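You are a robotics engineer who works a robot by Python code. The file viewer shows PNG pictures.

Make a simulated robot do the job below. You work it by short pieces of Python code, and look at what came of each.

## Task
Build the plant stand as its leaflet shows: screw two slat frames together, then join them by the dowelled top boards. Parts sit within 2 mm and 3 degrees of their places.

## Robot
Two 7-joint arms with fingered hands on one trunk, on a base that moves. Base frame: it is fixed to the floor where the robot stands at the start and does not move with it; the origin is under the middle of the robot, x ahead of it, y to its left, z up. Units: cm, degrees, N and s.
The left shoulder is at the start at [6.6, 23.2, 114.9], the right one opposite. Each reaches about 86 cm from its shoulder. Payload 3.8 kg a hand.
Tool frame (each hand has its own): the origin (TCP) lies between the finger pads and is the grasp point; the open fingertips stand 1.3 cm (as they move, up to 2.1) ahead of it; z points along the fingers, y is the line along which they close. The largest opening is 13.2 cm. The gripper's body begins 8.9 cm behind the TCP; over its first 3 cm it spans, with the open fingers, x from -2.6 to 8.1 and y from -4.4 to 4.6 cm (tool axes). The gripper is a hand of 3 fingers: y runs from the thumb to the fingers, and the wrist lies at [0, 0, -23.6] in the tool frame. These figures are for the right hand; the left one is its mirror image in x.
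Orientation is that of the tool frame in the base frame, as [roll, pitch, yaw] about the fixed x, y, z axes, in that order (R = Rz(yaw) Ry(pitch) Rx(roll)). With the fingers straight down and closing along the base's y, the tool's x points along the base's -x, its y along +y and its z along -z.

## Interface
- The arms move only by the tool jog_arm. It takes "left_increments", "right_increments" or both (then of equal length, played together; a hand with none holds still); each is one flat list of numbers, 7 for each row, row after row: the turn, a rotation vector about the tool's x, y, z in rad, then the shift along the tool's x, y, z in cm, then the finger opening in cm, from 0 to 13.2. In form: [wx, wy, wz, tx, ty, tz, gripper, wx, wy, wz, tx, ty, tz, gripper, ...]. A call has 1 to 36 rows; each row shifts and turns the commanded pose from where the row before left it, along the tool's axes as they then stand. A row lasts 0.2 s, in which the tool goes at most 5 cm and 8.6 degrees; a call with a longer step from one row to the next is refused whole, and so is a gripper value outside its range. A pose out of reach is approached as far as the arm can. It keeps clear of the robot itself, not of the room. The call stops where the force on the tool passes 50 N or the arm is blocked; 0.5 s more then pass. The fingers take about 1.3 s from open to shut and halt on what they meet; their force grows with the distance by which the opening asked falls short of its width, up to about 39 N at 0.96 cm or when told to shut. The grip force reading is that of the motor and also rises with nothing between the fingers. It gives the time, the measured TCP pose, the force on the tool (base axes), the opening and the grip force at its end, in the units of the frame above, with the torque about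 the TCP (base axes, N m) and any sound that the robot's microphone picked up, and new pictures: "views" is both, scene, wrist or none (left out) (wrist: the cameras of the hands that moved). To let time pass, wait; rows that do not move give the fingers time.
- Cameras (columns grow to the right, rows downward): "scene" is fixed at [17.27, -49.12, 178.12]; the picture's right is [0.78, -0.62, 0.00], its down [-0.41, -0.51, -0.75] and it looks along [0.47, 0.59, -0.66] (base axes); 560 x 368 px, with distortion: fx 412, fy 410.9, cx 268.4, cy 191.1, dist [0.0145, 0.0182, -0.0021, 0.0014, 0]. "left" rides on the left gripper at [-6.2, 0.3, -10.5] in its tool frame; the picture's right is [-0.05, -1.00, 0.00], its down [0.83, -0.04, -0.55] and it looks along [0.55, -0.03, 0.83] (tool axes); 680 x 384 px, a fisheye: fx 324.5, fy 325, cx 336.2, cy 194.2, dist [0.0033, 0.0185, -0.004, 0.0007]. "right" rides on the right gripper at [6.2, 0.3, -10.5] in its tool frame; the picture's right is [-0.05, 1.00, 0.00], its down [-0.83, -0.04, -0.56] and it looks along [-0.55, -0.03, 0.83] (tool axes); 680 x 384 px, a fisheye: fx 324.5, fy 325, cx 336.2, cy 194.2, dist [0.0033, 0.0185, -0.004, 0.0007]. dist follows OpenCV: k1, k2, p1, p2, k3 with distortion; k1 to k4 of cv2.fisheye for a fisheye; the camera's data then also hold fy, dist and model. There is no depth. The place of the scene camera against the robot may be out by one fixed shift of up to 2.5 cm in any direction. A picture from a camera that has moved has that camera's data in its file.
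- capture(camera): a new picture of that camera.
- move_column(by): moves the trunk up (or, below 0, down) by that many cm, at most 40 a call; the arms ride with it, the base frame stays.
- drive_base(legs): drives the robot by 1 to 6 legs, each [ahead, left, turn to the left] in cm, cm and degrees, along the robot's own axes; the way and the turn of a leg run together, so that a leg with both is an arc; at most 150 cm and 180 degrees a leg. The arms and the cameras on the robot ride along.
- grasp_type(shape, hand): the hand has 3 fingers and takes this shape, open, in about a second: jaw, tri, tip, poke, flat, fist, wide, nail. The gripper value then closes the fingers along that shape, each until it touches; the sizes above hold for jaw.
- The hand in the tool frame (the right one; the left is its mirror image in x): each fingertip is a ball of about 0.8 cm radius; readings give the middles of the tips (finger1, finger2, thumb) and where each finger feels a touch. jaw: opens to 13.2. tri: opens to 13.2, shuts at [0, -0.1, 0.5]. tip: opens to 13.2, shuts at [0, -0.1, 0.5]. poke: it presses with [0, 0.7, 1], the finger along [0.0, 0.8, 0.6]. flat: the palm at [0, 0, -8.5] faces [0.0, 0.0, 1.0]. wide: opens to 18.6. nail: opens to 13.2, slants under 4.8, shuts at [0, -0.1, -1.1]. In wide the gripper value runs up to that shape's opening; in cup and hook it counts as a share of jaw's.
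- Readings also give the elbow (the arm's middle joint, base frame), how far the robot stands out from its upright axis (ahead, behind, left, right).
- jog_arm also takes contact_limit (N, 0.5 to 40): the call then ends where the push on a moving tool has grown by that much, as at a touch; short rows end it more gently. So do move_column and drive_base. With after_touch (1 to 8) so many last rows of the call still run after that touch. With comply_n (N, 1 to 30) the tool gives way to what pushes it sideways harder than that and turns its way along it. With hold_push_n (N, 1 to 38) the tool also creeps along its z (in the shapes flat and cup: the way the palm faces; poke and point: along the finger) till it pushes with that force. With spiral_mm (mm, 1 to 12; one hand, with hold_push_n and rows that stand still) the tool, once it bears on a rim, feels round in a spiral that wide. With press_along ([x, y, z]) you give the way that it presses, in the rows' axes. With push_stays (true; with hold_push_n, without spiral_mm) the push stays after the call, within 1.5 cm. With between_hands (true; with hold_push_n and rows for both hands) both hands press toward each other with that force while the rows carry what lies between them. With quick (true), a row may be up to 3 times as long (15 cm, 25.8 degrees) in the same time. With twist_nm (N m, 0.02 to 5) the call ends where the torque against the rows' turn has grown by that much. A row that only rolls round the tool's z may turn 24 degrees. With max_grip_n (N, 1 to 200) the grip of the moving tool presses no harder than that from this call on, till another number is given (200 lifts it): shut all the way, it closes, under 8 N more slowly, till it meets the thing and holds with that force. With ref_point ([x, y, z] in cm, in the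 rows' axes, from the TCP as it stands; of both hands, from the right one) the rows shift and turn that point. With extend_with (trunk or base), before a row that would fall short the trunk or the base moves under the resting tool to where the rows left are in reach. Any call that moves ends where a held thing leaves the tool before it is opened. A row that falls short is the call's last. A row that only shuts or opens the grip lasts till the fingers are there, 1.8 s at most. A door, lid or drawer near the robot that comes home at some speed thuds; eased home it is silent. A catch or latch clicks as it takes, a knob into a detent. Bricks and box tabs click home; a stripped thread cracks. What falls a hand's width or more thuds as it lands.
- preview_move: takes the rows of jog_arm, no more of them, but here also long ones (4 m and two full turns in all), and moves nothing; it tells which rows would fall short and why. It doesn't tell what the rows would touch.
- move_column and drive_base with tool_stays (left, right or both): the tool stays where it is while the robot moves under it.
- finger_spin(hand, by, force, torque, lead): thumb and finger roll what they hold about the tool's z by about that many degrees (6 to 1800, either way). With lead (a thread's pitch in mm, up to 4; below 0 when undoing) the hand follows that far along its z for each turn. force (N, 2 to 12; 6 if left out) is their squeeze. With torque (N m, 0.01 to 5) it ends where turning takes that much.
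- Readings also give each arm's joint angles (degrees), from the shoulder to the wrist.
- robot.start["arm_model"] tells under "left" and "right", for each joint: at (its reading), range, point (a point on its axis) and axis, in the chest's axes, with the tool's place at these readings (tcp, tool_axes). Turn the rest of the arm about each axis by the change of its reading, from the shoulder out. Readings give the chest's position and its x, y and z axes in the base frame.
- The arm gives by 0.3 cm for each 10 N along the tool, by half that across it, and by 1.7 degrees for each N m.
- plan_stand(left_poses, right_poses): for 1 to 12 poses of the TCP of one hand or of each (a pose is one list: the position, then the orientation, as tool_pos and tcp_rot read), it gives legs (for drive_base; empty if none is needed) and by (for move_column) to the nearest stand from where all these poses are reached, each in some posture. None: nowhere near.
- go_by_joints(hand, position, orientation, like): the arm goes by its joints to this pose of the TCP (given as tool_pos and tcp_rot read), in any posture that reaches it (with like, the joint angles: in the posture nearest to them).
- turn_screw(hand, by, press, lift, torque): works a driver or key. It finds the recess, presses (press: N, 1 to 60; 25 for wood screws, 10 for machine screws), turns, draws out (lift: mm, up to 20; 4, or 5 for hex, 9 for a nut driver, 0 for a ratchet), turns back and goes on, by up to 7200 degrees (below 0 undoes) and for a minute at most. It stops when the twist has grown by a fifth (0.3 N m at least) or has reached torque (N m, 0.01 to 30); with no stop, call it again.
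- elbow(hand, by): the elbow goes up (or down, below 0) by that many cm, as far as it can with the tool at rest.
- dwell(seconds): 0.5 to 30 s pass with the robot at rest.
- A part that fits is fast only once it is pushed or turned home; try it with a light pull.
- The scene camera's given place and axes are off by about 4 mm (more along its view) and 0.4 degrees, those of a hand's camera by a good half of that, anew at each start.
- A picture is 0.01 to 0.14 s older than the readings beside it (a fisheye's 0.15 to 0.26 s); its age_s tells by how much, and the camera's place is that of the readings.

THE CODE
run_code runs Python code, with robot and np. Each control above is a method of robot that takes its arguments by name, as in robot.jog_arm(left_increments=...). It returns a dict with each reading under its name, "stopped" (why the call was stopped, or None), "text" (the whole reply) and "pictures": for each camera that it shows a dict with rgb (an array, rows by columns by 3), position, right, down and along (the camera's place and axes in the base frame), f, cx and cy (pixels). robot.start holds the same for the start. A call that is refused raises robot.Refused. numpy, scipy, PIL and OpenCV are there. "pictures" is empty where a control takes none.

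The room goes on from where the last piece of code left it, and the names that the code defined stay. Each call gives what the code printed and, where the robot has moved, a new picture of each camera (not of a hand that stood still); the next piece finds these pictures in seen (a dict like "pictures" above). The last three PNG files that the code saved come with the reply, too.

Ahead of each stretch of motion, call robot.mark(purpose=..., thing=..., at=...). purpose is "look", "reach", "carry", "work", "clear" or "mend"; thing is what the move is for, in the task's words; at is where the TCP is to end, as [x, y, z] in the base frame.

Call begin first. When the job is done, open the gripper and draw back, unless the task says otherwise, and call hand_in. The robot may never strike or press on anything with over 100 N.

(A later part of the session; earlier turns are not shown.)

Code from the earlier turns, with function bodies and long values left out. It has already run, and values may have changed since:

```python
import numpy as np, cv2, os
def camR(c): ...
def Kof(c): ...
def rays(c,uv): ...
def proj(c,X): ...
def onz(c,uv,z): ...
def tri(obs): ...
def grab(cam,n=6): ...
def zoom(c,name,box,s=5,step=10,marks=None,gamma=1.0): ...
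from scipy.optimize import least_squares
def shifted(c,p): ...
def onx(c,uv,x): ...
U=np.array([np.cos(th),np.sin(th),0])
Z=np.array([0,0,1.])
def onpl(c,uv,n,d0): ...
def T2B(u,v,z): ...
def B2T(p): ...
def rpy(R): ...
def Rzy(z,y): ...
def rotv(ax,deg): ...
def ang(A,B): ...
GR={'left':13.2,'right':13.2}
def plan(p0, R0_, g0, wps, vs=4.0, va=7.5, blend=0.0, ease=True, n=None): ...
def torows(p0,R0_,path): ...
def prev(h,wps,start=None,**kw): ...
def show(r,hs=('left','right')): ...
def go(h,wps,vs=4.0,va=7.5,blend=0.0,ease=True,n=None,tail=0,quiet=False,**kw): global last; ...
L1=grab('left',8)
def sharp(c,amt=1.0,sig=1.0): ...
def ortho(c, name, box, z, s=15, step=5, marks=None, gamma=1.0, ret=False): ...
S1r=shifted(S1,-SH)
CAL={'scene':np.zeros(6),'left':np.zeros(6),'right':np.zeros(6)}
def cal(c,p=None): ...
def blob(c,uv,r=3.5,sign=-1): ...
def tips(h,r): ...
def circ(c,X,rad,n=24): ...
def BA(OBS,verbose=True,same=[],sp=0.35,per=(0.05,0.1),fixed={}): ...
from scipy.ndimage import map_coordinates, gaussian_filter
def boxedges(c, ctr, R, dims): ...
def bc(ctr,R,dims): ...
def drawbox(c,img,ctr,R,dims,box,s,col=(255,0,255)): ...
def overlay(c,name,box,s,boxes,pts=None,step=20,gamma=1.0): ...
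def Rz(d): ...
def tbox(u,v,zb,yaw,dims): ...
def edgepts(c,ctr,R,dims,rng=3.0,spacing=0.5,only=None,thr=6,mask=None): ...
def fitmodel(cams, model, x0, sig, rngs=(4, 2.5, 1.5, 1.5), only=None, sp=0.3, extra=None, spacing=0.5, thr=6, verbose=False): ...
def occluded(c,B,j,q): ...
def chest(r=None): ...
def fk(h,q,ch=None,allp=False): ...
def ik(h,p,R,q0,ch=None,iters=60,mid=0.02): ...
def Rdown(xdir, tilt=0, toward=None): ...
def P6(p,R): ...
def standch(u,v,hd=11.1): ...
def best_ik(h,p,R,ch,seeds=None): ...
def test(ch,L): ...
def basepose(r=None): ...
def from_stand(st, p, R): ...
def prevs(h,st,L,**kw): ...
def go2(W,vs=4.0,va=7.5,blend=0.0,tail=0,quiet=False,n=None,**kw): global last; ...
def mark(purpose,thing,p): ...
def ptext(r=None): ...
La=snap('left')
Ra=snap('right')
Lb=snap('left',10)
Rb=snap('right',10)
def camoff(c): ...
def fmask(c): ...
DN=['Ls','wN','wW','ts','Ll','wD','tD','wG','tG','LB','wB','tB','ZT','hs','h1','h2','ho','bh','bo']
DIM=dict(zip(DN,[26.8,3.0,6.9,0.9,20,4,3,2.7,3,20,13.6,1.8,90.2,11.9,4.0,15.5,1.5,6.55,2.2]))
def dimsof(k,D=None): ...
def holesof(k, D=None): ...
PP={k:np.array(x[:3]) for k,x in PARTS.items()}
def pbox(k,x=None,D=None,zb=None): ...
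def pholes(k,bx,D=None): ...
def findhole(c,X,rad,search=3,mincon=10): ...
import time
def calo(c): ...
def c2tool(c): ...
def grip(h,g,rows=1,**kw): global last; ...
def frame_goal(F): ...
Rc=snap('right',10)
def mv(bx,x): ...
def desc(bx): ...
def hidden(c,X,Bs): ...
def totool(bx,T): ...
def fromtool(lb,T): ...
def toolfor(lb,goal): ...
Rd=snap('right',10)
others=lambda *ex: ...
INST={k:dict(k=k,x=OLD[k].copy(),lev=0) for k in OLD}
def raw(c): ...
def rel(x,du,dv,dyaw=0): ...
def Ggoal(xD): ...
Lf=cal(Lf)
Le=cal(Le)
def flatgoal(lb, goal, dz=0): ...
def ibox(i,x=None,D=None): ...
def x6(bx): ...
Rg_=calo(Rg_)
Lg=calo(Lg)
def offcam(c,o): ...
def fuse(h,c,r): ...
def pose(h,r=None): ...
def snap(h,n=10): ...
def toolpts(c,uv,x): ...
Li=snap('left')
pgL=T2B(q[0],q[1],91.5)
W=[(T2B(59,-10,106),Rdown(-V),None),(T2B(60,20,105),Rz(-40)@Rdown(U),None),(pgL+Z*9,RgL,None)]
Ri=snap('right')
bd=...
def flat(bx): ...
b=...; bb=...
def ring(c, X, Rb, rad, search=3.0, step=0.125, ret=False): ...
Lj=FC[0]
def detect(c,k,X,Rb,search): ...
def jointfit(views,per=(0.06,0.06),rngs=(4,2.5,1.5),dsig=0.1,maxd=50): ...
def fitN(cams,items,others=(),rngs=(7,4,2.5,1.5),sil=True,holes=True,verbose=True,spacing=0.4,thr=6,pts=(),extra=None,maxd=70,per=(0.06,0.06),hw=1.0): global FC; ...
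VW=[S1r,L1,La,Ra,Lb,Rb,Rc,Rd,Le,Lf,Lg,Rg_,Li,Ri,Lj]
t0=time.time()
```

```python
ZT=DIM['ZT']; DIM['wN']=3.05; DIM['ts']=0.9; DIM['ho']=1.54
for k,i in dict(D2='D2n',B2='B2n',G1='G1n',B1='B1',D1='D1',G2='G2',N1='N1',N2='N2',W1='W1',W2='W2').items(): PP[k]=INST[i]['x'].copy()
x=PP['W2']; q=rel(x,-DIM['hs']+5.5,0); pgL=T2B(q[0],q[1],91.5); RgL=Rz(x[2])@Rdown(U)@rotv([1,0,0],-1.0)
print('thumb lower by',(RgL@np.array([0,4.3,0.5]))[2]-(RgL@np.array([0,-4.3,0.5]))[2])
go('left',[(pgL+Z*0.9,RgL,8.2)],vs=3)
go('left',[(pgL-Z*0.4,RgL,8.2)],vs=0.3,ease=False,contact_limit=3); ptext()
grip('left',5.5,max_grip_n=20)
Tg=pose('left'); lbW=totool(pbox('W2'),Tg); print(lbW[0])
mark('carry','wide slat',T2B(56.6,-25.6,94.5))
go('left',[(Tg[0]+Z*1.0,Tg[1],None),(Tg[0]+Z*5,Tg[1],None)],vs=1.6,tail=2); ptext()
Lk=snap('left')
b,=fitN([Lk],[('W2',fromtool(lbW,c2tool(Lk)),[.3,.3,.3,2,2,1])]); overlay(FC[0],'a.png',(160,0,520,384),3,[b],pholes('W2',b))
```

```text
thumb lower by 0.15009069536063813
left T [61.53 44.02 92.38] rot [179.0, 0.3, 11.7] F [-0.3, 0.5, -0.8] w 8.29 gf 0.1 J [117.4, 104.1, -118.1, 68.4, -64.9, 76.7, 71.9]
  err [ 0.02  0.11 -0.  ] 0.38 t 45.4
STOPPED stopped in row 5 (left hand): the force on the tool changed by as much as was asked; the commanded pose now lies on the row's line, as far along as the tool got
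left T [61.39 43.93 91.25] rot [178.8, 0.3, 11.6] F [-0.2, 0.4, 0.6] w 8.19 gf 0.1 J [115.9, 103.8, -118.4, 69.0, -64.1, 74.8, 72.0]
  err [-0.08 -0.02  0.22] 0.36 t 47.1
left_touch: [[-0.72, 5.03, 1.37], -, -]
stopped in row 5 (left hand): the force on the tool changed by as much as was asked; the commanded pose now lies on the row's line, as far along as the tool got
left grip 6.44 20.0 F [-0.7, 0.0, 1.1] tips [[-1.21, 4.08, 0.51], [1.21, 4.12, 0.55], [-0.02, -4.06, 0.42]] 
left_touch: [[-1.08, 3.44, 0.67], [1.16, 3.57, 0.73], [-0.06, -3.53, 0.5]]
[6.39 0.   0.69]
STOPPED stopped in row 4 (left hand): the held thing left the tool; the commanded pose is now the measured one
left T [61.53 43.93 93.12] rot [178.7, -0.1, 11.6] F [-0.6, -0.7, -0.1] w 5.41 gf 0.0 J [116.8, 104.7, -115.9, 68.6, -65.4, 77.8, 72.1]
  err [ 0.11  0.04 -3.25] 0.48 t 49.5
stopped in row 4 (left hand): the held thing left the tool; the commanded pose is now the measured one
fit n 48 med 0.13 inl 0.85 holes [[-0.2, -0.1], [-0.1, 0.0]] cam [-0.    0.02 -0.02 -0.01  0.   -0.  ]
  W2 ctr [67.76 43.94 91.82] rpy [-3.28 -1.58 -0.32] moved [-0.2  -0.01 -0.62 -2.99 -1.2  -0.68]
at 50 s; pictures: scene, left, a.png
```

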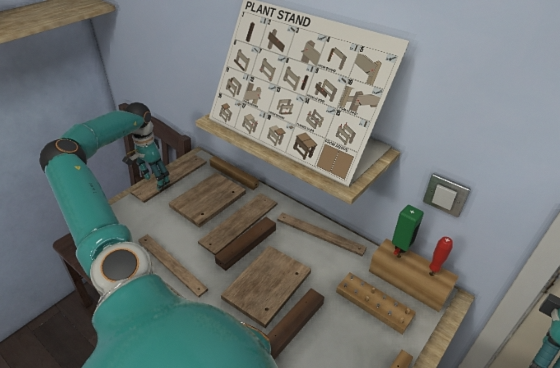

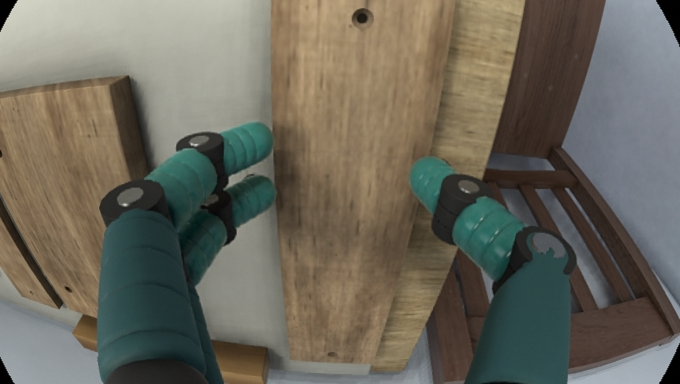

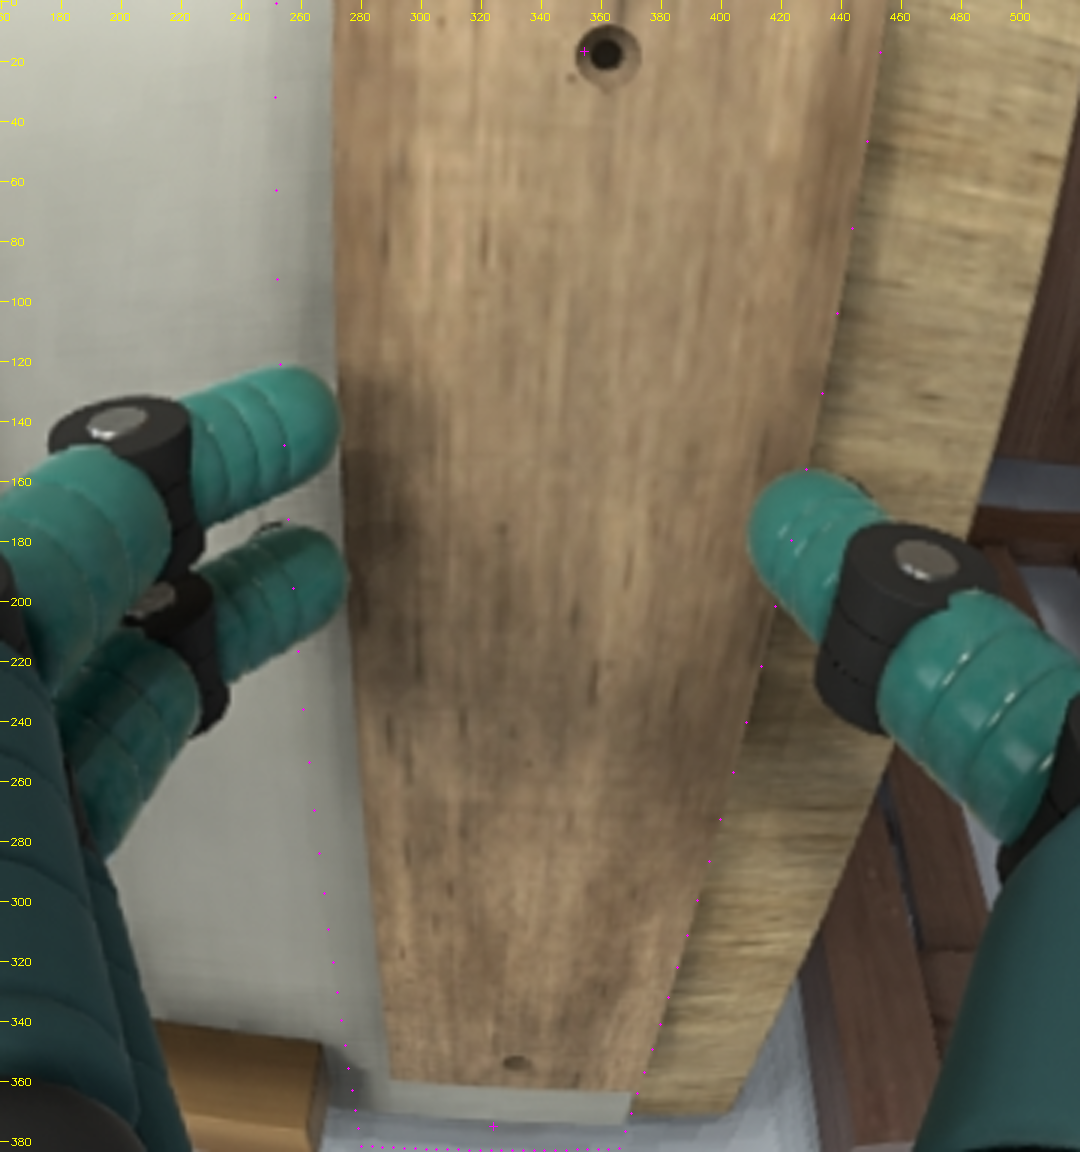

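```python
x=PP['W2'].copy(); x[1]+=0.4
b,bb=fitN([Lk],[('W2',pbox('W2',x),[.5,.5,.02,.02,.02,1.5]),('B1',pbox('B1'),[.1,.1,.02,.02,.02,.2])],[pbox('G2')],rngs=(12,7,4,2.5,1.5))
PP['W2']=flat(b); x=PP['W2']; q=rel(x,-DIM['hs']+5.5,0); pgL=T2B(q[0],q[1],91.35); RgL=Rz(x[2])@Rdown(U)@rotv([1,0,0],-1.0)
mark('mend','wide slat',pgL)
GR['left']=5.4
go('left',[(pgL+Z*1.6,RgL,8.0),(pgL+Z*0.15,RgL,8.0)],vs=0.8)
last=robot.jog_arm(left_increments=[0,0,0,0,0,0,8.0]*4,hold_push_n=8); show(last,('left',)); ptext(); print(last['left_fingertips'])
grip('left',5.5,max_grip_n=20,hold_push_n=8); show(last,('left',))
```

```text
fit n 197 med 0.19 inl 0.94 holes [[0.0, 0.2], [0.0, -0.7]] cam [-0.02  0.21 -0.32 -0.12  0.02  0.02]
  W2 ctr [67.79 44.41 90.6 ] rpy [-0.    0.01  0.21] moved [-0.05  0.1  -0.05 -0.    0.01 -0.12]
  B1 ctr [68.37 26.53 91.08] rpy [-0.   -0.   -0.62] moved [ 0.01  0.04  0.   -0.   -0.   -0.07]
left T [61.55 44.43 91.6 ] rot [179.0, 0.1, 11.4] F [0.1, -0.5, 0.4] w 7.87 gf 0.0 J [114.3, 103.7, -116.6, 67.8, -63.9, 75.2, 70.7]
  err [0.04 0.   0.11] 0.12 t 50.8
left T [61.45 44.33 91.28] rot [178.4, -0.2, 11.5] F [-0.8, 2.0, 7.8] w 7.87 gf 0.0 J [113.5, 103.4, -116.7, 67.2, -62.8, 74.8, 69.9]
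left_touch: [[-1.25, 4.96, 1.38], [1.07, 4.98, 1.44], -]
[[-1.2, 4.74, 0.52], [1.17, 4.75, 0.53], [-0.02, -4.89, 0.42]]
left grip 6.58 9.6 F [-0.4, -1.3, 6.7] tips [[-1.17, 4.21, 0.46], [1.18, 4.13, 0.45], [-0.02, -4.06, 0.38]] 
left_touch: [[-1.17, 3.97, 1.06], [1.08, 3.98, 1.06], [-0.03, -3.55, 0.48]]
left T [61.51 44.26 91.35] rot [178.4, -0.2, 11.4] F [-0.4, -1.3, 6.7] w 6.58 gf 9.6 J [113.6, 103.4, -116.6, 67.4, -62.8, 74.8, 70.1]
at 53 s; pictures: scene, left
```

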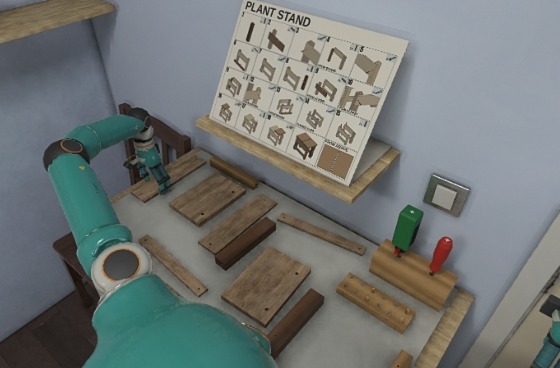

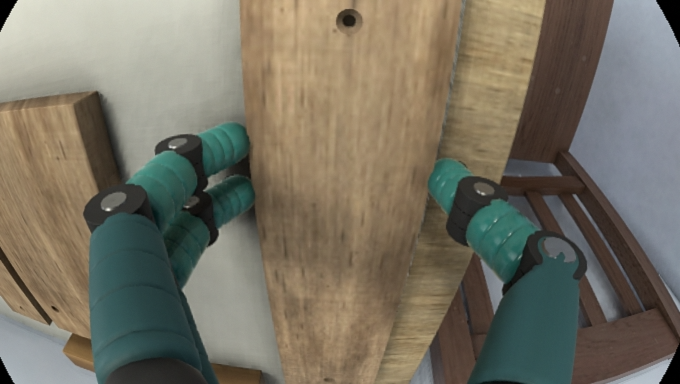

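```python
Ll=snap('left'); Tg=pose('left'); lbW=totool(pbox('W2'),Tg)
go('left',[(Tg[0]+Z*0.6,Tg[1],None)],vs=0.3,ease=False,tail=2); ptext(); print(last['left_fingertips'])
Lm=snap('left')
b1,=fitN([Ll],[('W2',pbox('W2'),[.3,.3,.1,.3,.3,1])]); l1=totool(b1,c2tool(FC[0])); 
b,=fitN([Lm],[('W2',fromtool(l1,c2tool(Lm)),[.3,.3,.3,2,2,1])]); overlay(FC[0],'a.png',(160,0,520,384),3,[b],pholes('W2',b)); print(l1[0],totool(b,c2tool(FC[0]))[0])
zoom(Rc,'b.png',(0,215,90,280),12); zoom(La,'c.png',(195,60,265,135),12)
```

```text
left T [61.43 44.51 91.56] rot [178.8, -0.1, 11.3] F [-0.1, 0.6, -1.4] w 6.37 gf 19.5 J [114.0, 103.9, -116.2, 68.1, -64.0, 75.0, 70.6]
  err [-0.08  0.27 -0.41] 0.43 t 54.4
left_touch: [[-1.2, 3.45, 0.72], [1.01, 3.54, 0.75], [0.07, -3.5, 0.43]]
[[-1.25, 3.95, 0.54], [1.19, 4.0, 0.46], [-0.02, -4.06, 0.38]]
fit n 94 med 0.2 inl 0.98 holes [[2.4, 0.0]] cam [ 0.01 -0.03  0.04 -0.01 -0.   -0.  ]
  W2 ctr [67.81 44.28 90.77] rpy [0.05 0.6  0.53] moved [ 0.02 -0.13  0.13  0.05  0.6   0.32]
fit n 96 med 0.17 inl 0.98 holes [[0.4, 0.0], [0.2, -0.0]] cam [ 0.01  0.01 -0.01 -0.   -0.   -0.  ]
  W2 ctr [67.8  44.29 90.76] rpy [5.76 0.21 0.42] moved [-0.   -0.21 -0.38  5.46 -0.28 -0.12]
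[ 6.26 -0.12  0.6 ] [6.26 0.08 0.98]
at 55 s; pictures: scene, left, a.png, b.png, c.png
```

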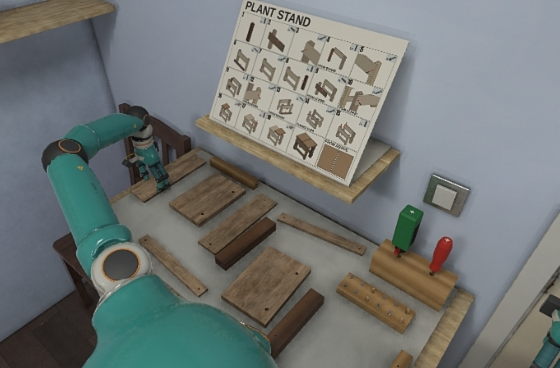

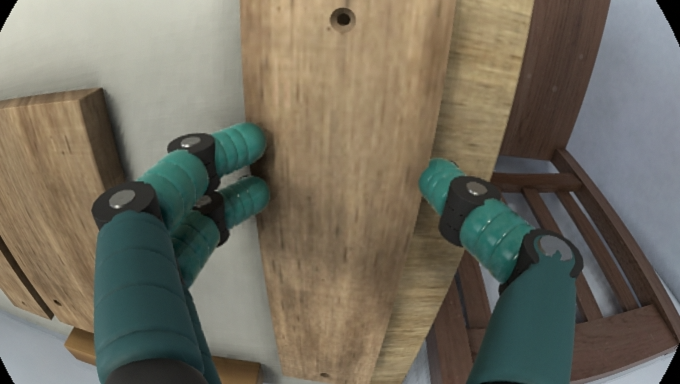

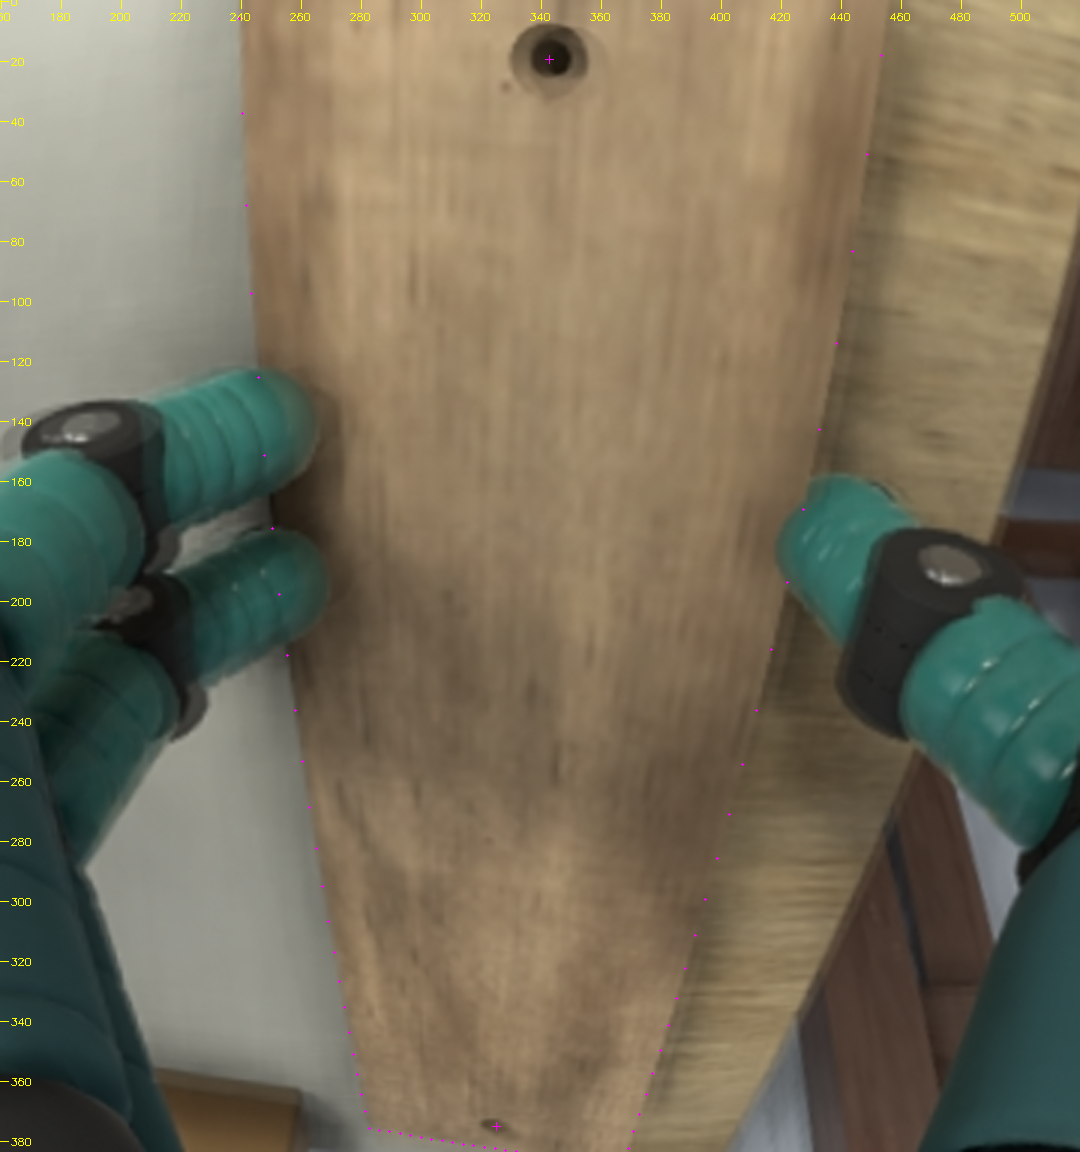

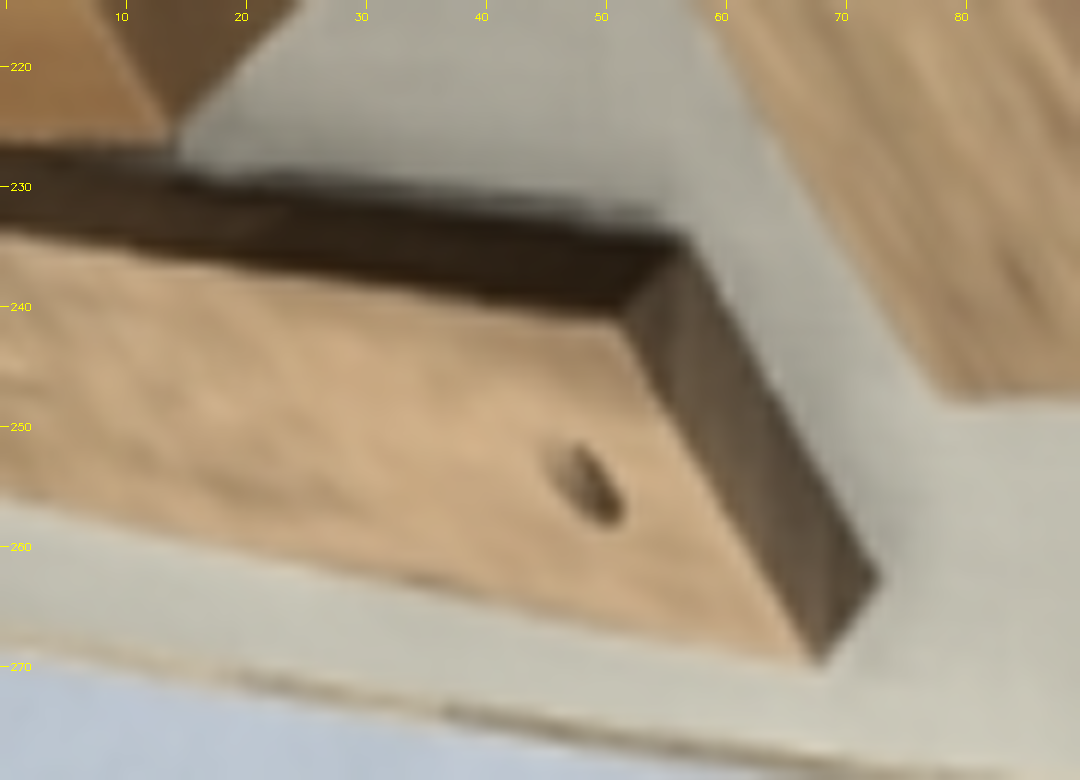

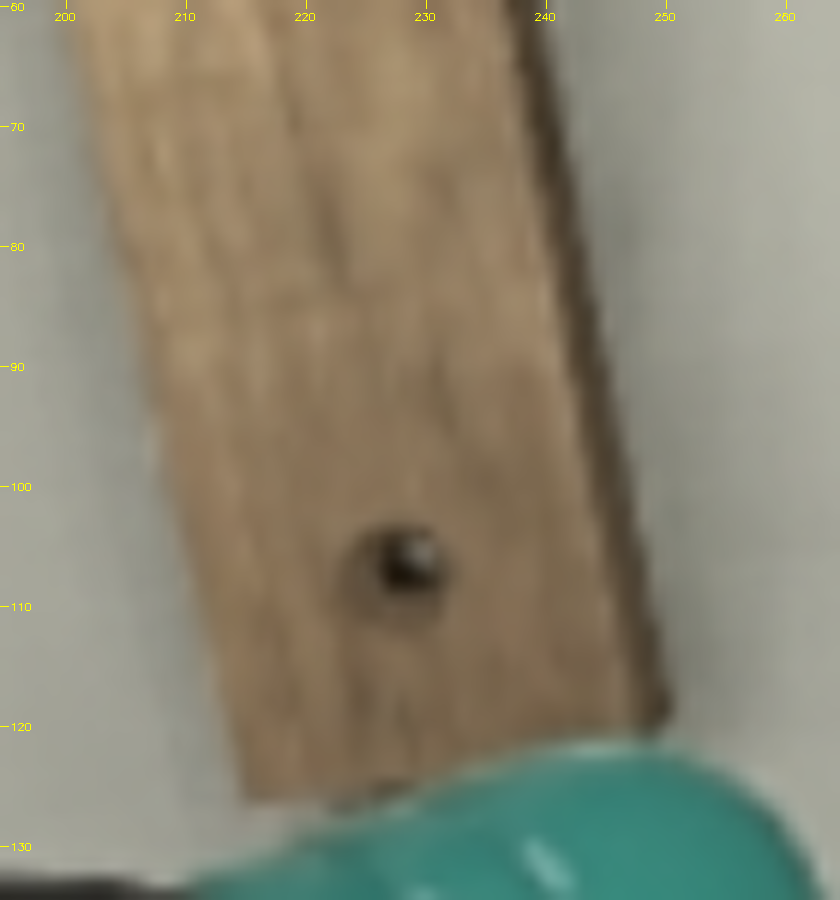

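```python
grip('left',7.9,max_grip_n=6)
Ln=snap('left')
b,bb=fitN([Ln],[('W2',pbox('W2'),[.5,.5,.02,.02,.02,1.5]),('B1',pbox('B1'),[.1,.1,.02,.02,.02,.2])],[pbox('G2')],rngs=(12,7,4,2.5,1.5),per=(.1,.06))
PP['W2']=flat(b); x=PP['W2']; pgL=T2B(x[0]-0.1,x[1],91.35); RgL=Rz(x[2])@Rdown(U)@rotv([1,0,0],-0.7)
p,R=pose('left')
mark('mend','wide slat',pgL)
go('left',[(p+Z*0.8+U*0.8,RgL,7.9),(pgL+Z*1.0-U*0.8,RgL,7.9),(pgL+Z*0.15,RgL,7.8)],vs=2)
last=robot.jog_arm(left_increments=[0,0,0,0,0,0,7.8]*3,hold_push_n=4); show(last,('left',)); ptext()
grip('left',0,max_grip_n=6,hold_push_n=4); show(last,('left',))
Tg=pose('left')
go('left',[(Tg[0]+Z*0.9,Tg[1],None)],vs=0.45,ease=False,tail=2); ptext(); print(last['left_fingertips'])
Lo=snap('left',4)
b,=fitN([Lo],[('W2',fromtool(totool(pbox('W2'),Tg),c2tool(Lo)),[.3,.3,.3,2,2,1])]); overlay(FC[0],'a.png',(160,0,520,384),3,[b],pholes('W2',b)); print(totool(b,c2tool(FC[0]))[0],raw(Lo)['sd'])
```

```text
left grip 7.97 0.0 F [-0.5, 0.0, 0.0] tips [[-1.23, 4.73, 0.6], [1.19, 4.75, 0.56], [-0.02, -4.78, 0.38]] 

fit n 187 med 0.2 inl 0.97 holes [[-0.0, 0.1], [0.0, -0.2]] cam [-0.01  0.    0.02 -0.04  0.02  0.02]
  W2 ctr [67.77 44.29 90.64] rpy [0.   0.01 0.73] moved [-0.02 -0.12 -0.    0.    0.01  0.52]
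  B1 ctr [68.34 26.5  91.08] rpy [-0.   -0.   -0.55] moved [-0.01  0.01  0.01 -0.   -0.   -0.  ]
left T [67.47 44.1  91.28] rot [179.5, 0.4, 11.7] F [-2.8, -1.8, 9.3] w 7.71 gf 0.2 J [108.1, 90.4, -113.8, 50.7, -57.7, 77.1, 66.8]
  err [-0.13 -0.23 -0.21] 0.42 t 59.0
left T [67.51 44.19 91.5 ] rot [179.6, 0.4, 11.7] F [-1.7, -0.4, 5.2] w 7.88 gf 0.1 J [108.2, 90.4, -113.8, 50.6, -58.0, 77.3, 66.8]
left_touch: [[-0.92, 4.88, 1.5], [1.38, 4.96, 1.39], -]
left grip 6.69 5.5 F [-1.0, -1.4, 3.2] tips [[-1.21, 4.34, 0.5], [1.16, 4.22, 0.48], [-0.06, -4.14, 0.38]] 
left_touch: [[-1.06, 4.15, 1.06], [1.23, 4.07, 1.08], [0.01, -3.37, 0.59]]
left T [67.66 44.08 91.41] rot [179.7, 0.3, 11.8] F [-1.0, -1.4, 3.2] w 6.69 gf 5.5 J [108.3, 90.4, -113.8, 50.9, -58.1, 77.1, 67.2]
left T [67.57 44.32 92.18] rot [-179.5, 0.2, 11.8] F [-0.6, 0.1, 2.6] w 5.07 gf 5.5 J [109.7, 91.2, -113.8, 51.9, -59.8, 77.6, 68.1]
  err [-0.1   0.12 -0.09] 0.79 t 62.8
left_touch: [[-0.77, 3.34, 1.4], [1.5, 3.34, 1.27], [0.03, -3.71, 1.25]]
[[-1.17, 3.31, 0.46], [1.18, 3.43, 0.57], [0.02, -3.31, 0.37]]
fit n 52 med 0.25 inl 0.92 holes [[2.6, -0.0]] cam [-0.01  0.   -0.01  0.   -0.   -0.  ]
  W2 ctr [67.84 44.61 91.18] rpy [ 0.95 -0.75  0.45] moved [ 0.17  0.18 -0.28  0.2  -0.73 -0.24]
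[ 0.21 -0.37  1.04] 4.2177719170944314
at 63 s; pictures: scene, left, a.png
```

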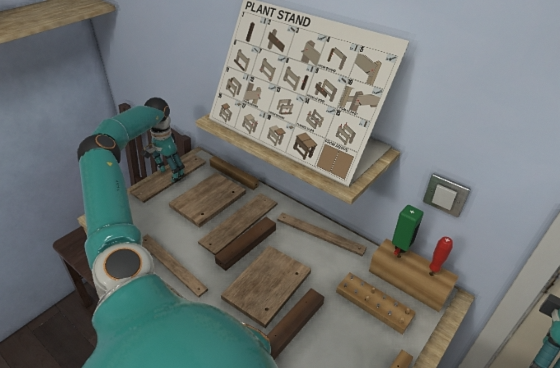

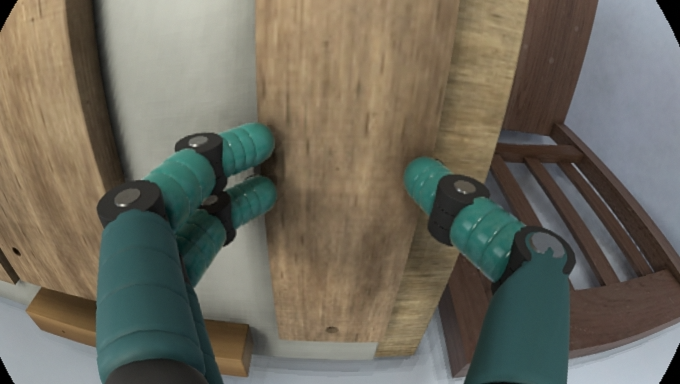

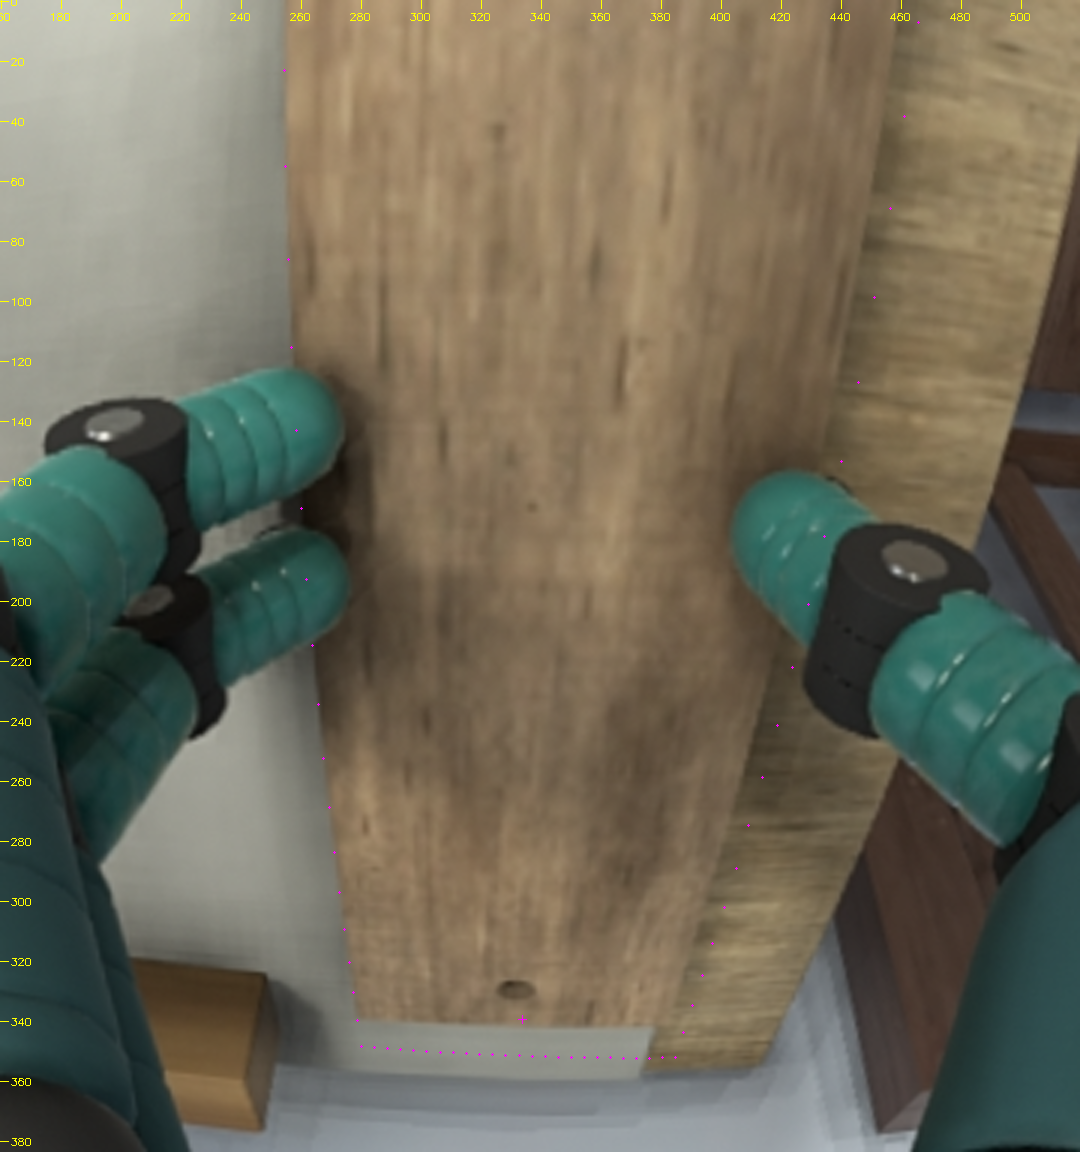

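```python
La_=calo(La); Lb_=calo(Lb)
zoom(La_,'a.png',(255,180,365,300),8); zoom(calo(Ri),'b.png',(225,150,345,215),10)
print('mat corner',B2T(onz(La_,(329,270),90.15)),B2T(onz(La_,[(272,2),(300,140)],90.15)))
print('wood',B2T(onz(La_,[(349,282),(300,5),(325,140)],89.8)))
Lp=snap('left')
b,bb=fitN([Lp],[('W2',pbox('W2'),[.5,.5,.05,.02,.02,1.5]),('B1',pbox('B1'),[.1,.1,.02,.02,.02,.2])],[pbox('G2')],rngs=(12,7,4,2.5,1.5),per=(.1,.06))
```

```text
mat corner [[39.69 47.91 90.15]] [[39.69 19.49 90.15]
 [39.68 31.5  90.15]]
wood [[37.67 50.75 89.8 ]
 [37.64 20.16 89.8 ]
 [37.54 31.98 89.8 ]]
fit n 127 med 0.17 inl 0.95 holes [[-0.2, -0.1]] cam [-0.13  0.01  0.02  0.01  0.03 -0.  ]
  W2 ctr [67.73 44.38 90.63] rpy [-0.    0.    0.27] moved [-0.04  0.09 -0.02 -0.    0.   -0.45]
  B1 ctr [68.32 26.62 91.08] rpy [-0.   -0.   -0.75] moved [-0.03  0.13  0.   -0.   -0.   -0.2 ]
at 66 s; pictures: a.png, b.png
```

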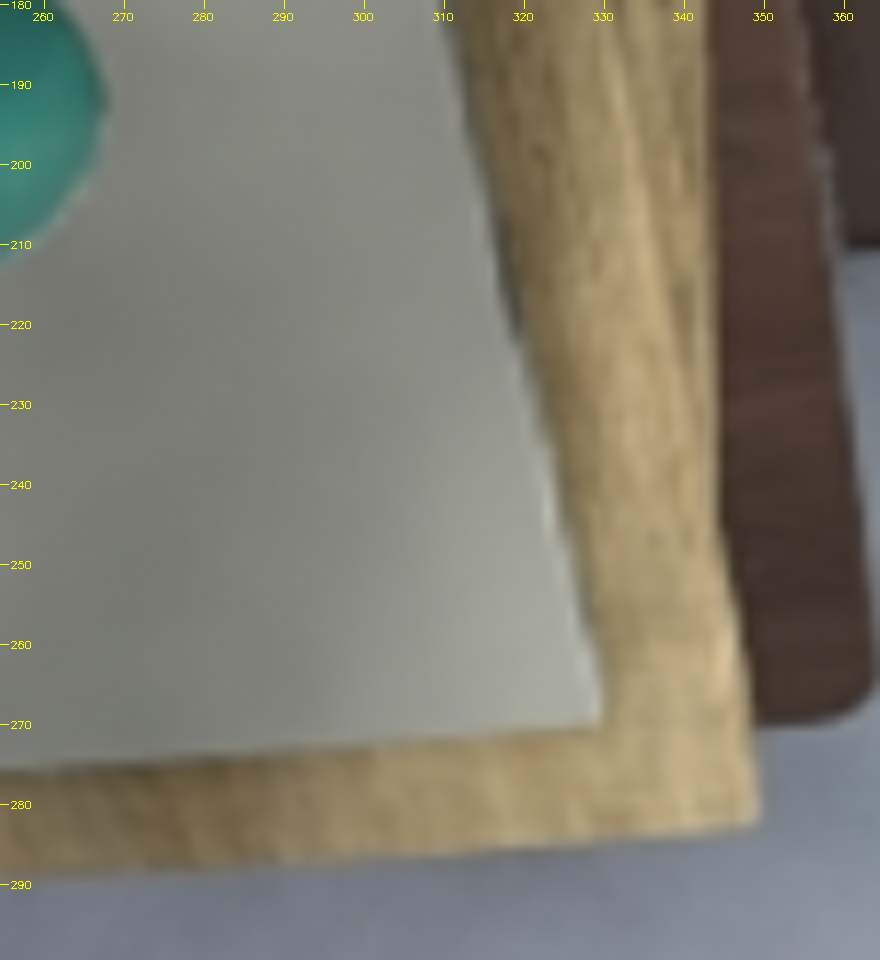

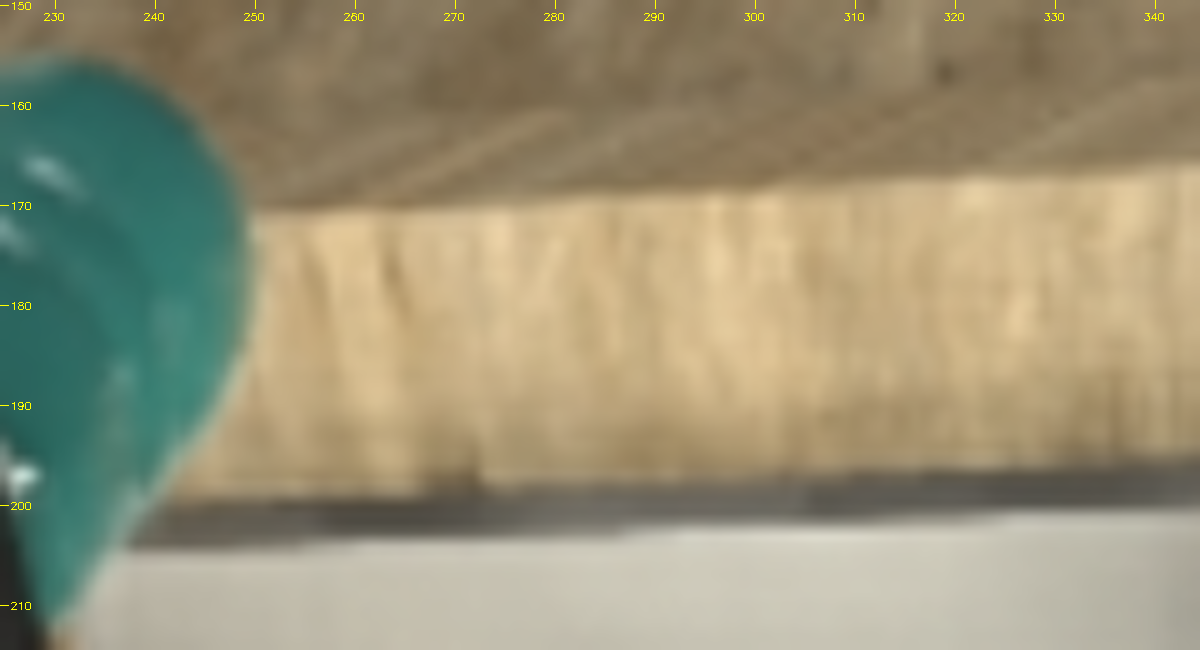

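```python
DIM['ts']=0.85
PP['W2']=flat(b); x=PP['W2']; RgL=Rz(x[2])@Rdown(U)@rotv([1,0,0],-2.0); pgL=T2B(x[0]-3,x[1],91.4)
p,R=pose('left'); GR['left']=5.1
print(prev('left',[(T2B(37.5,44.4,91),RgL,None),(T2B(40,44,98),RgL,None)],vs=4))
mark('mend','wide slat',T2B(40.8,x[1],91.3))
go('left',[(p+Z*0.4-U*1,RgL,7.0),(pgL+Z*1.0,RgL,7.8),(pgL+Z*0.25,RgL,7.8)],vs=0.8)
last=robot.jog_arm(left_increments=[0,0,0,0,0,0,7.8]*3,hold_push_n=3); show(last,('left',)); ptext()
grip('left',0,max_grip_n=10,hold_push_n=3)
p,R=pose('left')
go('left',[(p-U*8,R,None)],vs=1.0,hold_push_n=3); ptext()
Lq=snap('left',3)
b,=fitN([Lq],[('W2',pbox('W2',x-np.array([8,0,0])),[1,.5,.1,.5,.2,1.5])],rngs=(12,7,4,2.5,1.5),per=(.1,.06))
```

```text
every row is in reach
left fingertips at the last pose, as now bent (base frame): [[30.3, 47.4, 97.6], [32.6, 47.9, 97.6], [30.2, 54.1, 97.4]]
left T [64.77 44.39 91.59] rot [177.9, 0.3, 11.4] F [0.5, -0.2, 0.2] w 7.74 gf 0.2 J [109.2, 96.5, -113.1, 57.6, -59.3, 77.2, 67.4]
  err [ 0.07 -0.09 -0.01] 0.36 t 68.0
left T [64.68 44.36 91.24] rot [177.9, 0.3, 11.4] F [0.1, 0.3, 1.4] w 7.73 gf 0.0 J [108.7, 96.4, -113.2, 57.6, -59.0, 76.7, 67.3]
left_touch: [-, [1.31, 4.86, 1.55], -]
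left grip 6.83 10.5 F [0.3, 0.1, 4.0] tips [[-1.18, 4.13, 0.51], [1.19, 4.1, 0.47], [0.02, -4.41, 0.39]] 
left_touch: [[-1.05, 3.99, 1.19], [1.15, 4.04, 1.22], [-0.01, -3.71, 0.74]]
left T [56.78 44.27 91.21] rot [177.6, 0.1, 11.5] F [0.6, 1.7, 3.1] w 6.51 gf 9.7 J [109.8, 112.4, -110.8, 76.6, -66.5, 75.5, 71.4]
  err [0.06 0.   0.02] 0.14 t 72.9
left_touch: [[-1.11, 3.47, 0.7], [1.25, 3.67, 0.78], [-0.05, -3.6, 0.44]]
fit n 102 med 0.14 inl 1.0 holes [[0.3, -0.1]] cam [-0.   -0.02  0.03  0.   -0.   -0.  ]
  W2 ctr [59.63 44.45 90.66] rpy [0.1  0.01 0.31] moved [-0.1   0.07  0.04  0.1   0.02  0.04]
at 73 s; pictures: scene, left
```

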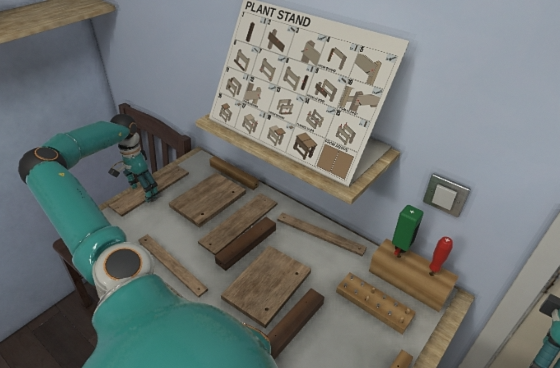

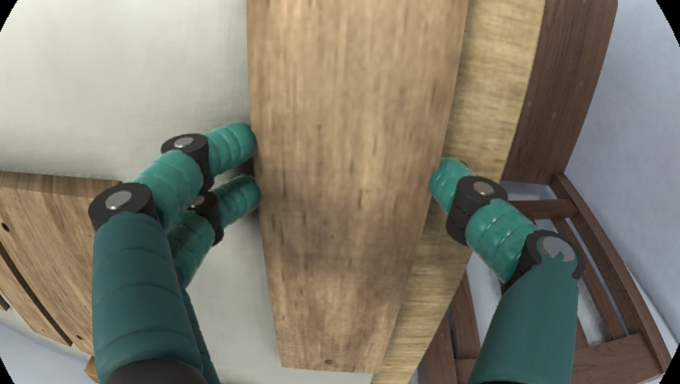

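```python
p,R=pose('left'); d=B2T(b[0])[0]-43.75
go('left',[(p-U*d,R,None)],vs=1.5,hold_push_n=2); ptext()
p,R=pose('left'); xs=flat(b)-np.array([d,0,0])
RgL=Rz(xs[2])@Rdown(U)@rotv([1,0,0],-1.3); q=rel(xs,-6.3,0)
GR['left']=6.5
go('left',[(p+Z*0.15,R,8.0),(T2B(q[0],q[1],91.55),RgL,8.0),(T2B(q[0],q[1],90.92),RgL,8.0)],vs=1.2,tail=2); ptext()
Lr=snap('left',5)
b,=fitN([Lr],[('W2',pbox('W2',xs),[1,.5,.1,.3,.2,1.5])],rngs=(12,7,4,2.5,1.5)); print(totool(b,c2tool(FC[0]))[0])
```

```text
left T [40.89 44.36 91.24] rot [177.6, 0.1, 11.5] F [0.9, 0.4, 3.4] w 6.5 gf 9.9 J [102.5, 138.5, -106.7, 98.1, -71.1, 73.9, 66.3]
  err [ 0.03  0.06 -0.03] 0.04 t 78.8
left_touch: [[-1.07, 3.36, 0.52], [1.24, 3.54, 0.86], [0.02, -3.58, 0.45]]
left T [37.41 44.48 90.94] rot [178.7, -0.2, 11.4] F [0.4, 0.0, 0.3] w 7.85 gf 0.0 J [100.5, 143.9, -107.4, 101.6, -72.2, 71.7, 63.8]
  err [-0.05  0.03  0.03] 0.21 t 80.8

fit n 103 med 0.17 inl 0.99 holes [[-0.1, -0.0]] cam [-0.   -0.01  0.02  0.01  0.    0.  ]
  W2 ctr [43.58 44.52 90.69] rpy [-0.03 -0.    0.23] moved [-0.17  0.07  0.07 -0.03 -0.   -0.08]
[ 6.18 -0.04  0.28]
at 81 s; pictures: scene, left
```

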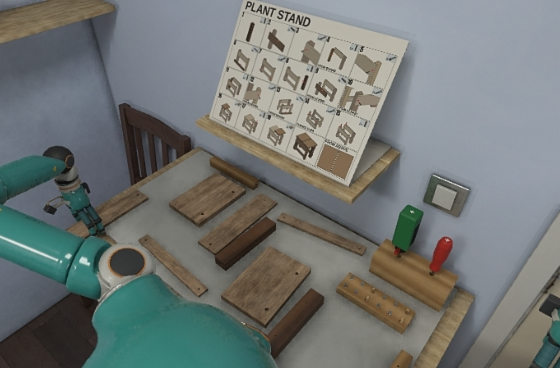

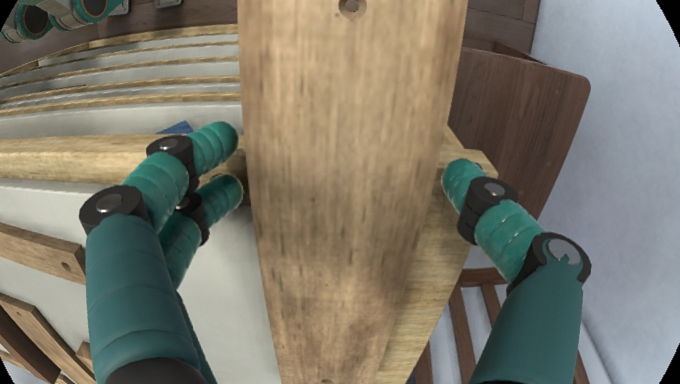

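```python
p,R=pose('left'); PP['W2']=flat(b)
go('left',[(p-U*0.5+Z*0.05,R,7.4)],n=2)
grip('left',5.5,max_grip_n=22)
Tg=pose('left'); lbW=totool(pbox('W2'),Tg); print(lbW[0])
mark('carry','wide slat',T2B(56.6,-25.6,94.5))
go('left',[(Tg[0]+Z*1.0,Tg[1],None),(Tg[0]+Z*5+U*2,Tg[1],None)],vs=1.6,tail=2); ptext(); print(last['left_fingertips'])
Ls_=snap('left',5)
b,=fitN([Ls_],[('W2',fromtool(lbW,c2tool(Ls_)),[.3,.3,.3,2,2,1])],rngs=(10,7,4,2.5,1.5)); overlay(FC[0],'a.png',(160,0,520,384),3,[b],pholes('W2',b)); print(totool(b,c2tool(FC[0]))[0],raw(Ls_)['sd'])
```

```text
left T [36.96 44.54 90.92] rot [178.7, -0.2, 11.4] F [0.5, 0.2, 0.2] w 7.29 gf 0.0 J [101.7, 144.8, -108.0, 101.9, -73.0, 72.3, 63.7]
  err [ 0.04 -0.02 -0.1 ] 0.02 t 81.7
left grip 6.37 22.3 F [0.3, -0.2, -0.6] tips [[-1.22, 3.96, 0.49], [1.25, 4.03, 0.47], [0.03, -4.03, 0.36]] 
left_touch: [[-1.16, 3.52, 0.48], [1.14, 3.49, 0.51], [-0.02, -3.52, 0.38]]
[ 6.67 -0.06  0.28]
left T [38.9  44.61 95.95] rot [178.7, -0.1, 11.4] F [0.2, -0.5, -0.4] w 6.34 gf 22.0 J [100.5, 143.4, -98.5, 99.4, -70.8, 80.7, 65.1]
  err [0.02 0.07 0.1 ] 0.07 t 84.8
left_touch: [[-1.18, 3.5, 0.53], [1.2, 3.54, 0.49], [0.02, -3.52, 0.4]]
[[-1.22, 3.96, 0.49], [1.25, 4.03, 0.47], [0.03, -4.03, 0.36]]
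fit n 109 med 0.17 inl 0.97 holes [[0.2, -0.0]] cam [ 0.    0.01 -0.01 -0.01 -0.   -0.  ]
  W2 ctr [45.6  44.58 95.38] rpy [3.77 3.49 0.13] moved [ 0.   -0.01 -0.33  3.74  3.44 -0.24]
[ 6.68 -0.05  0.62] 4.692358116688534
at 85 s; pictures: scene, left, a.png
```

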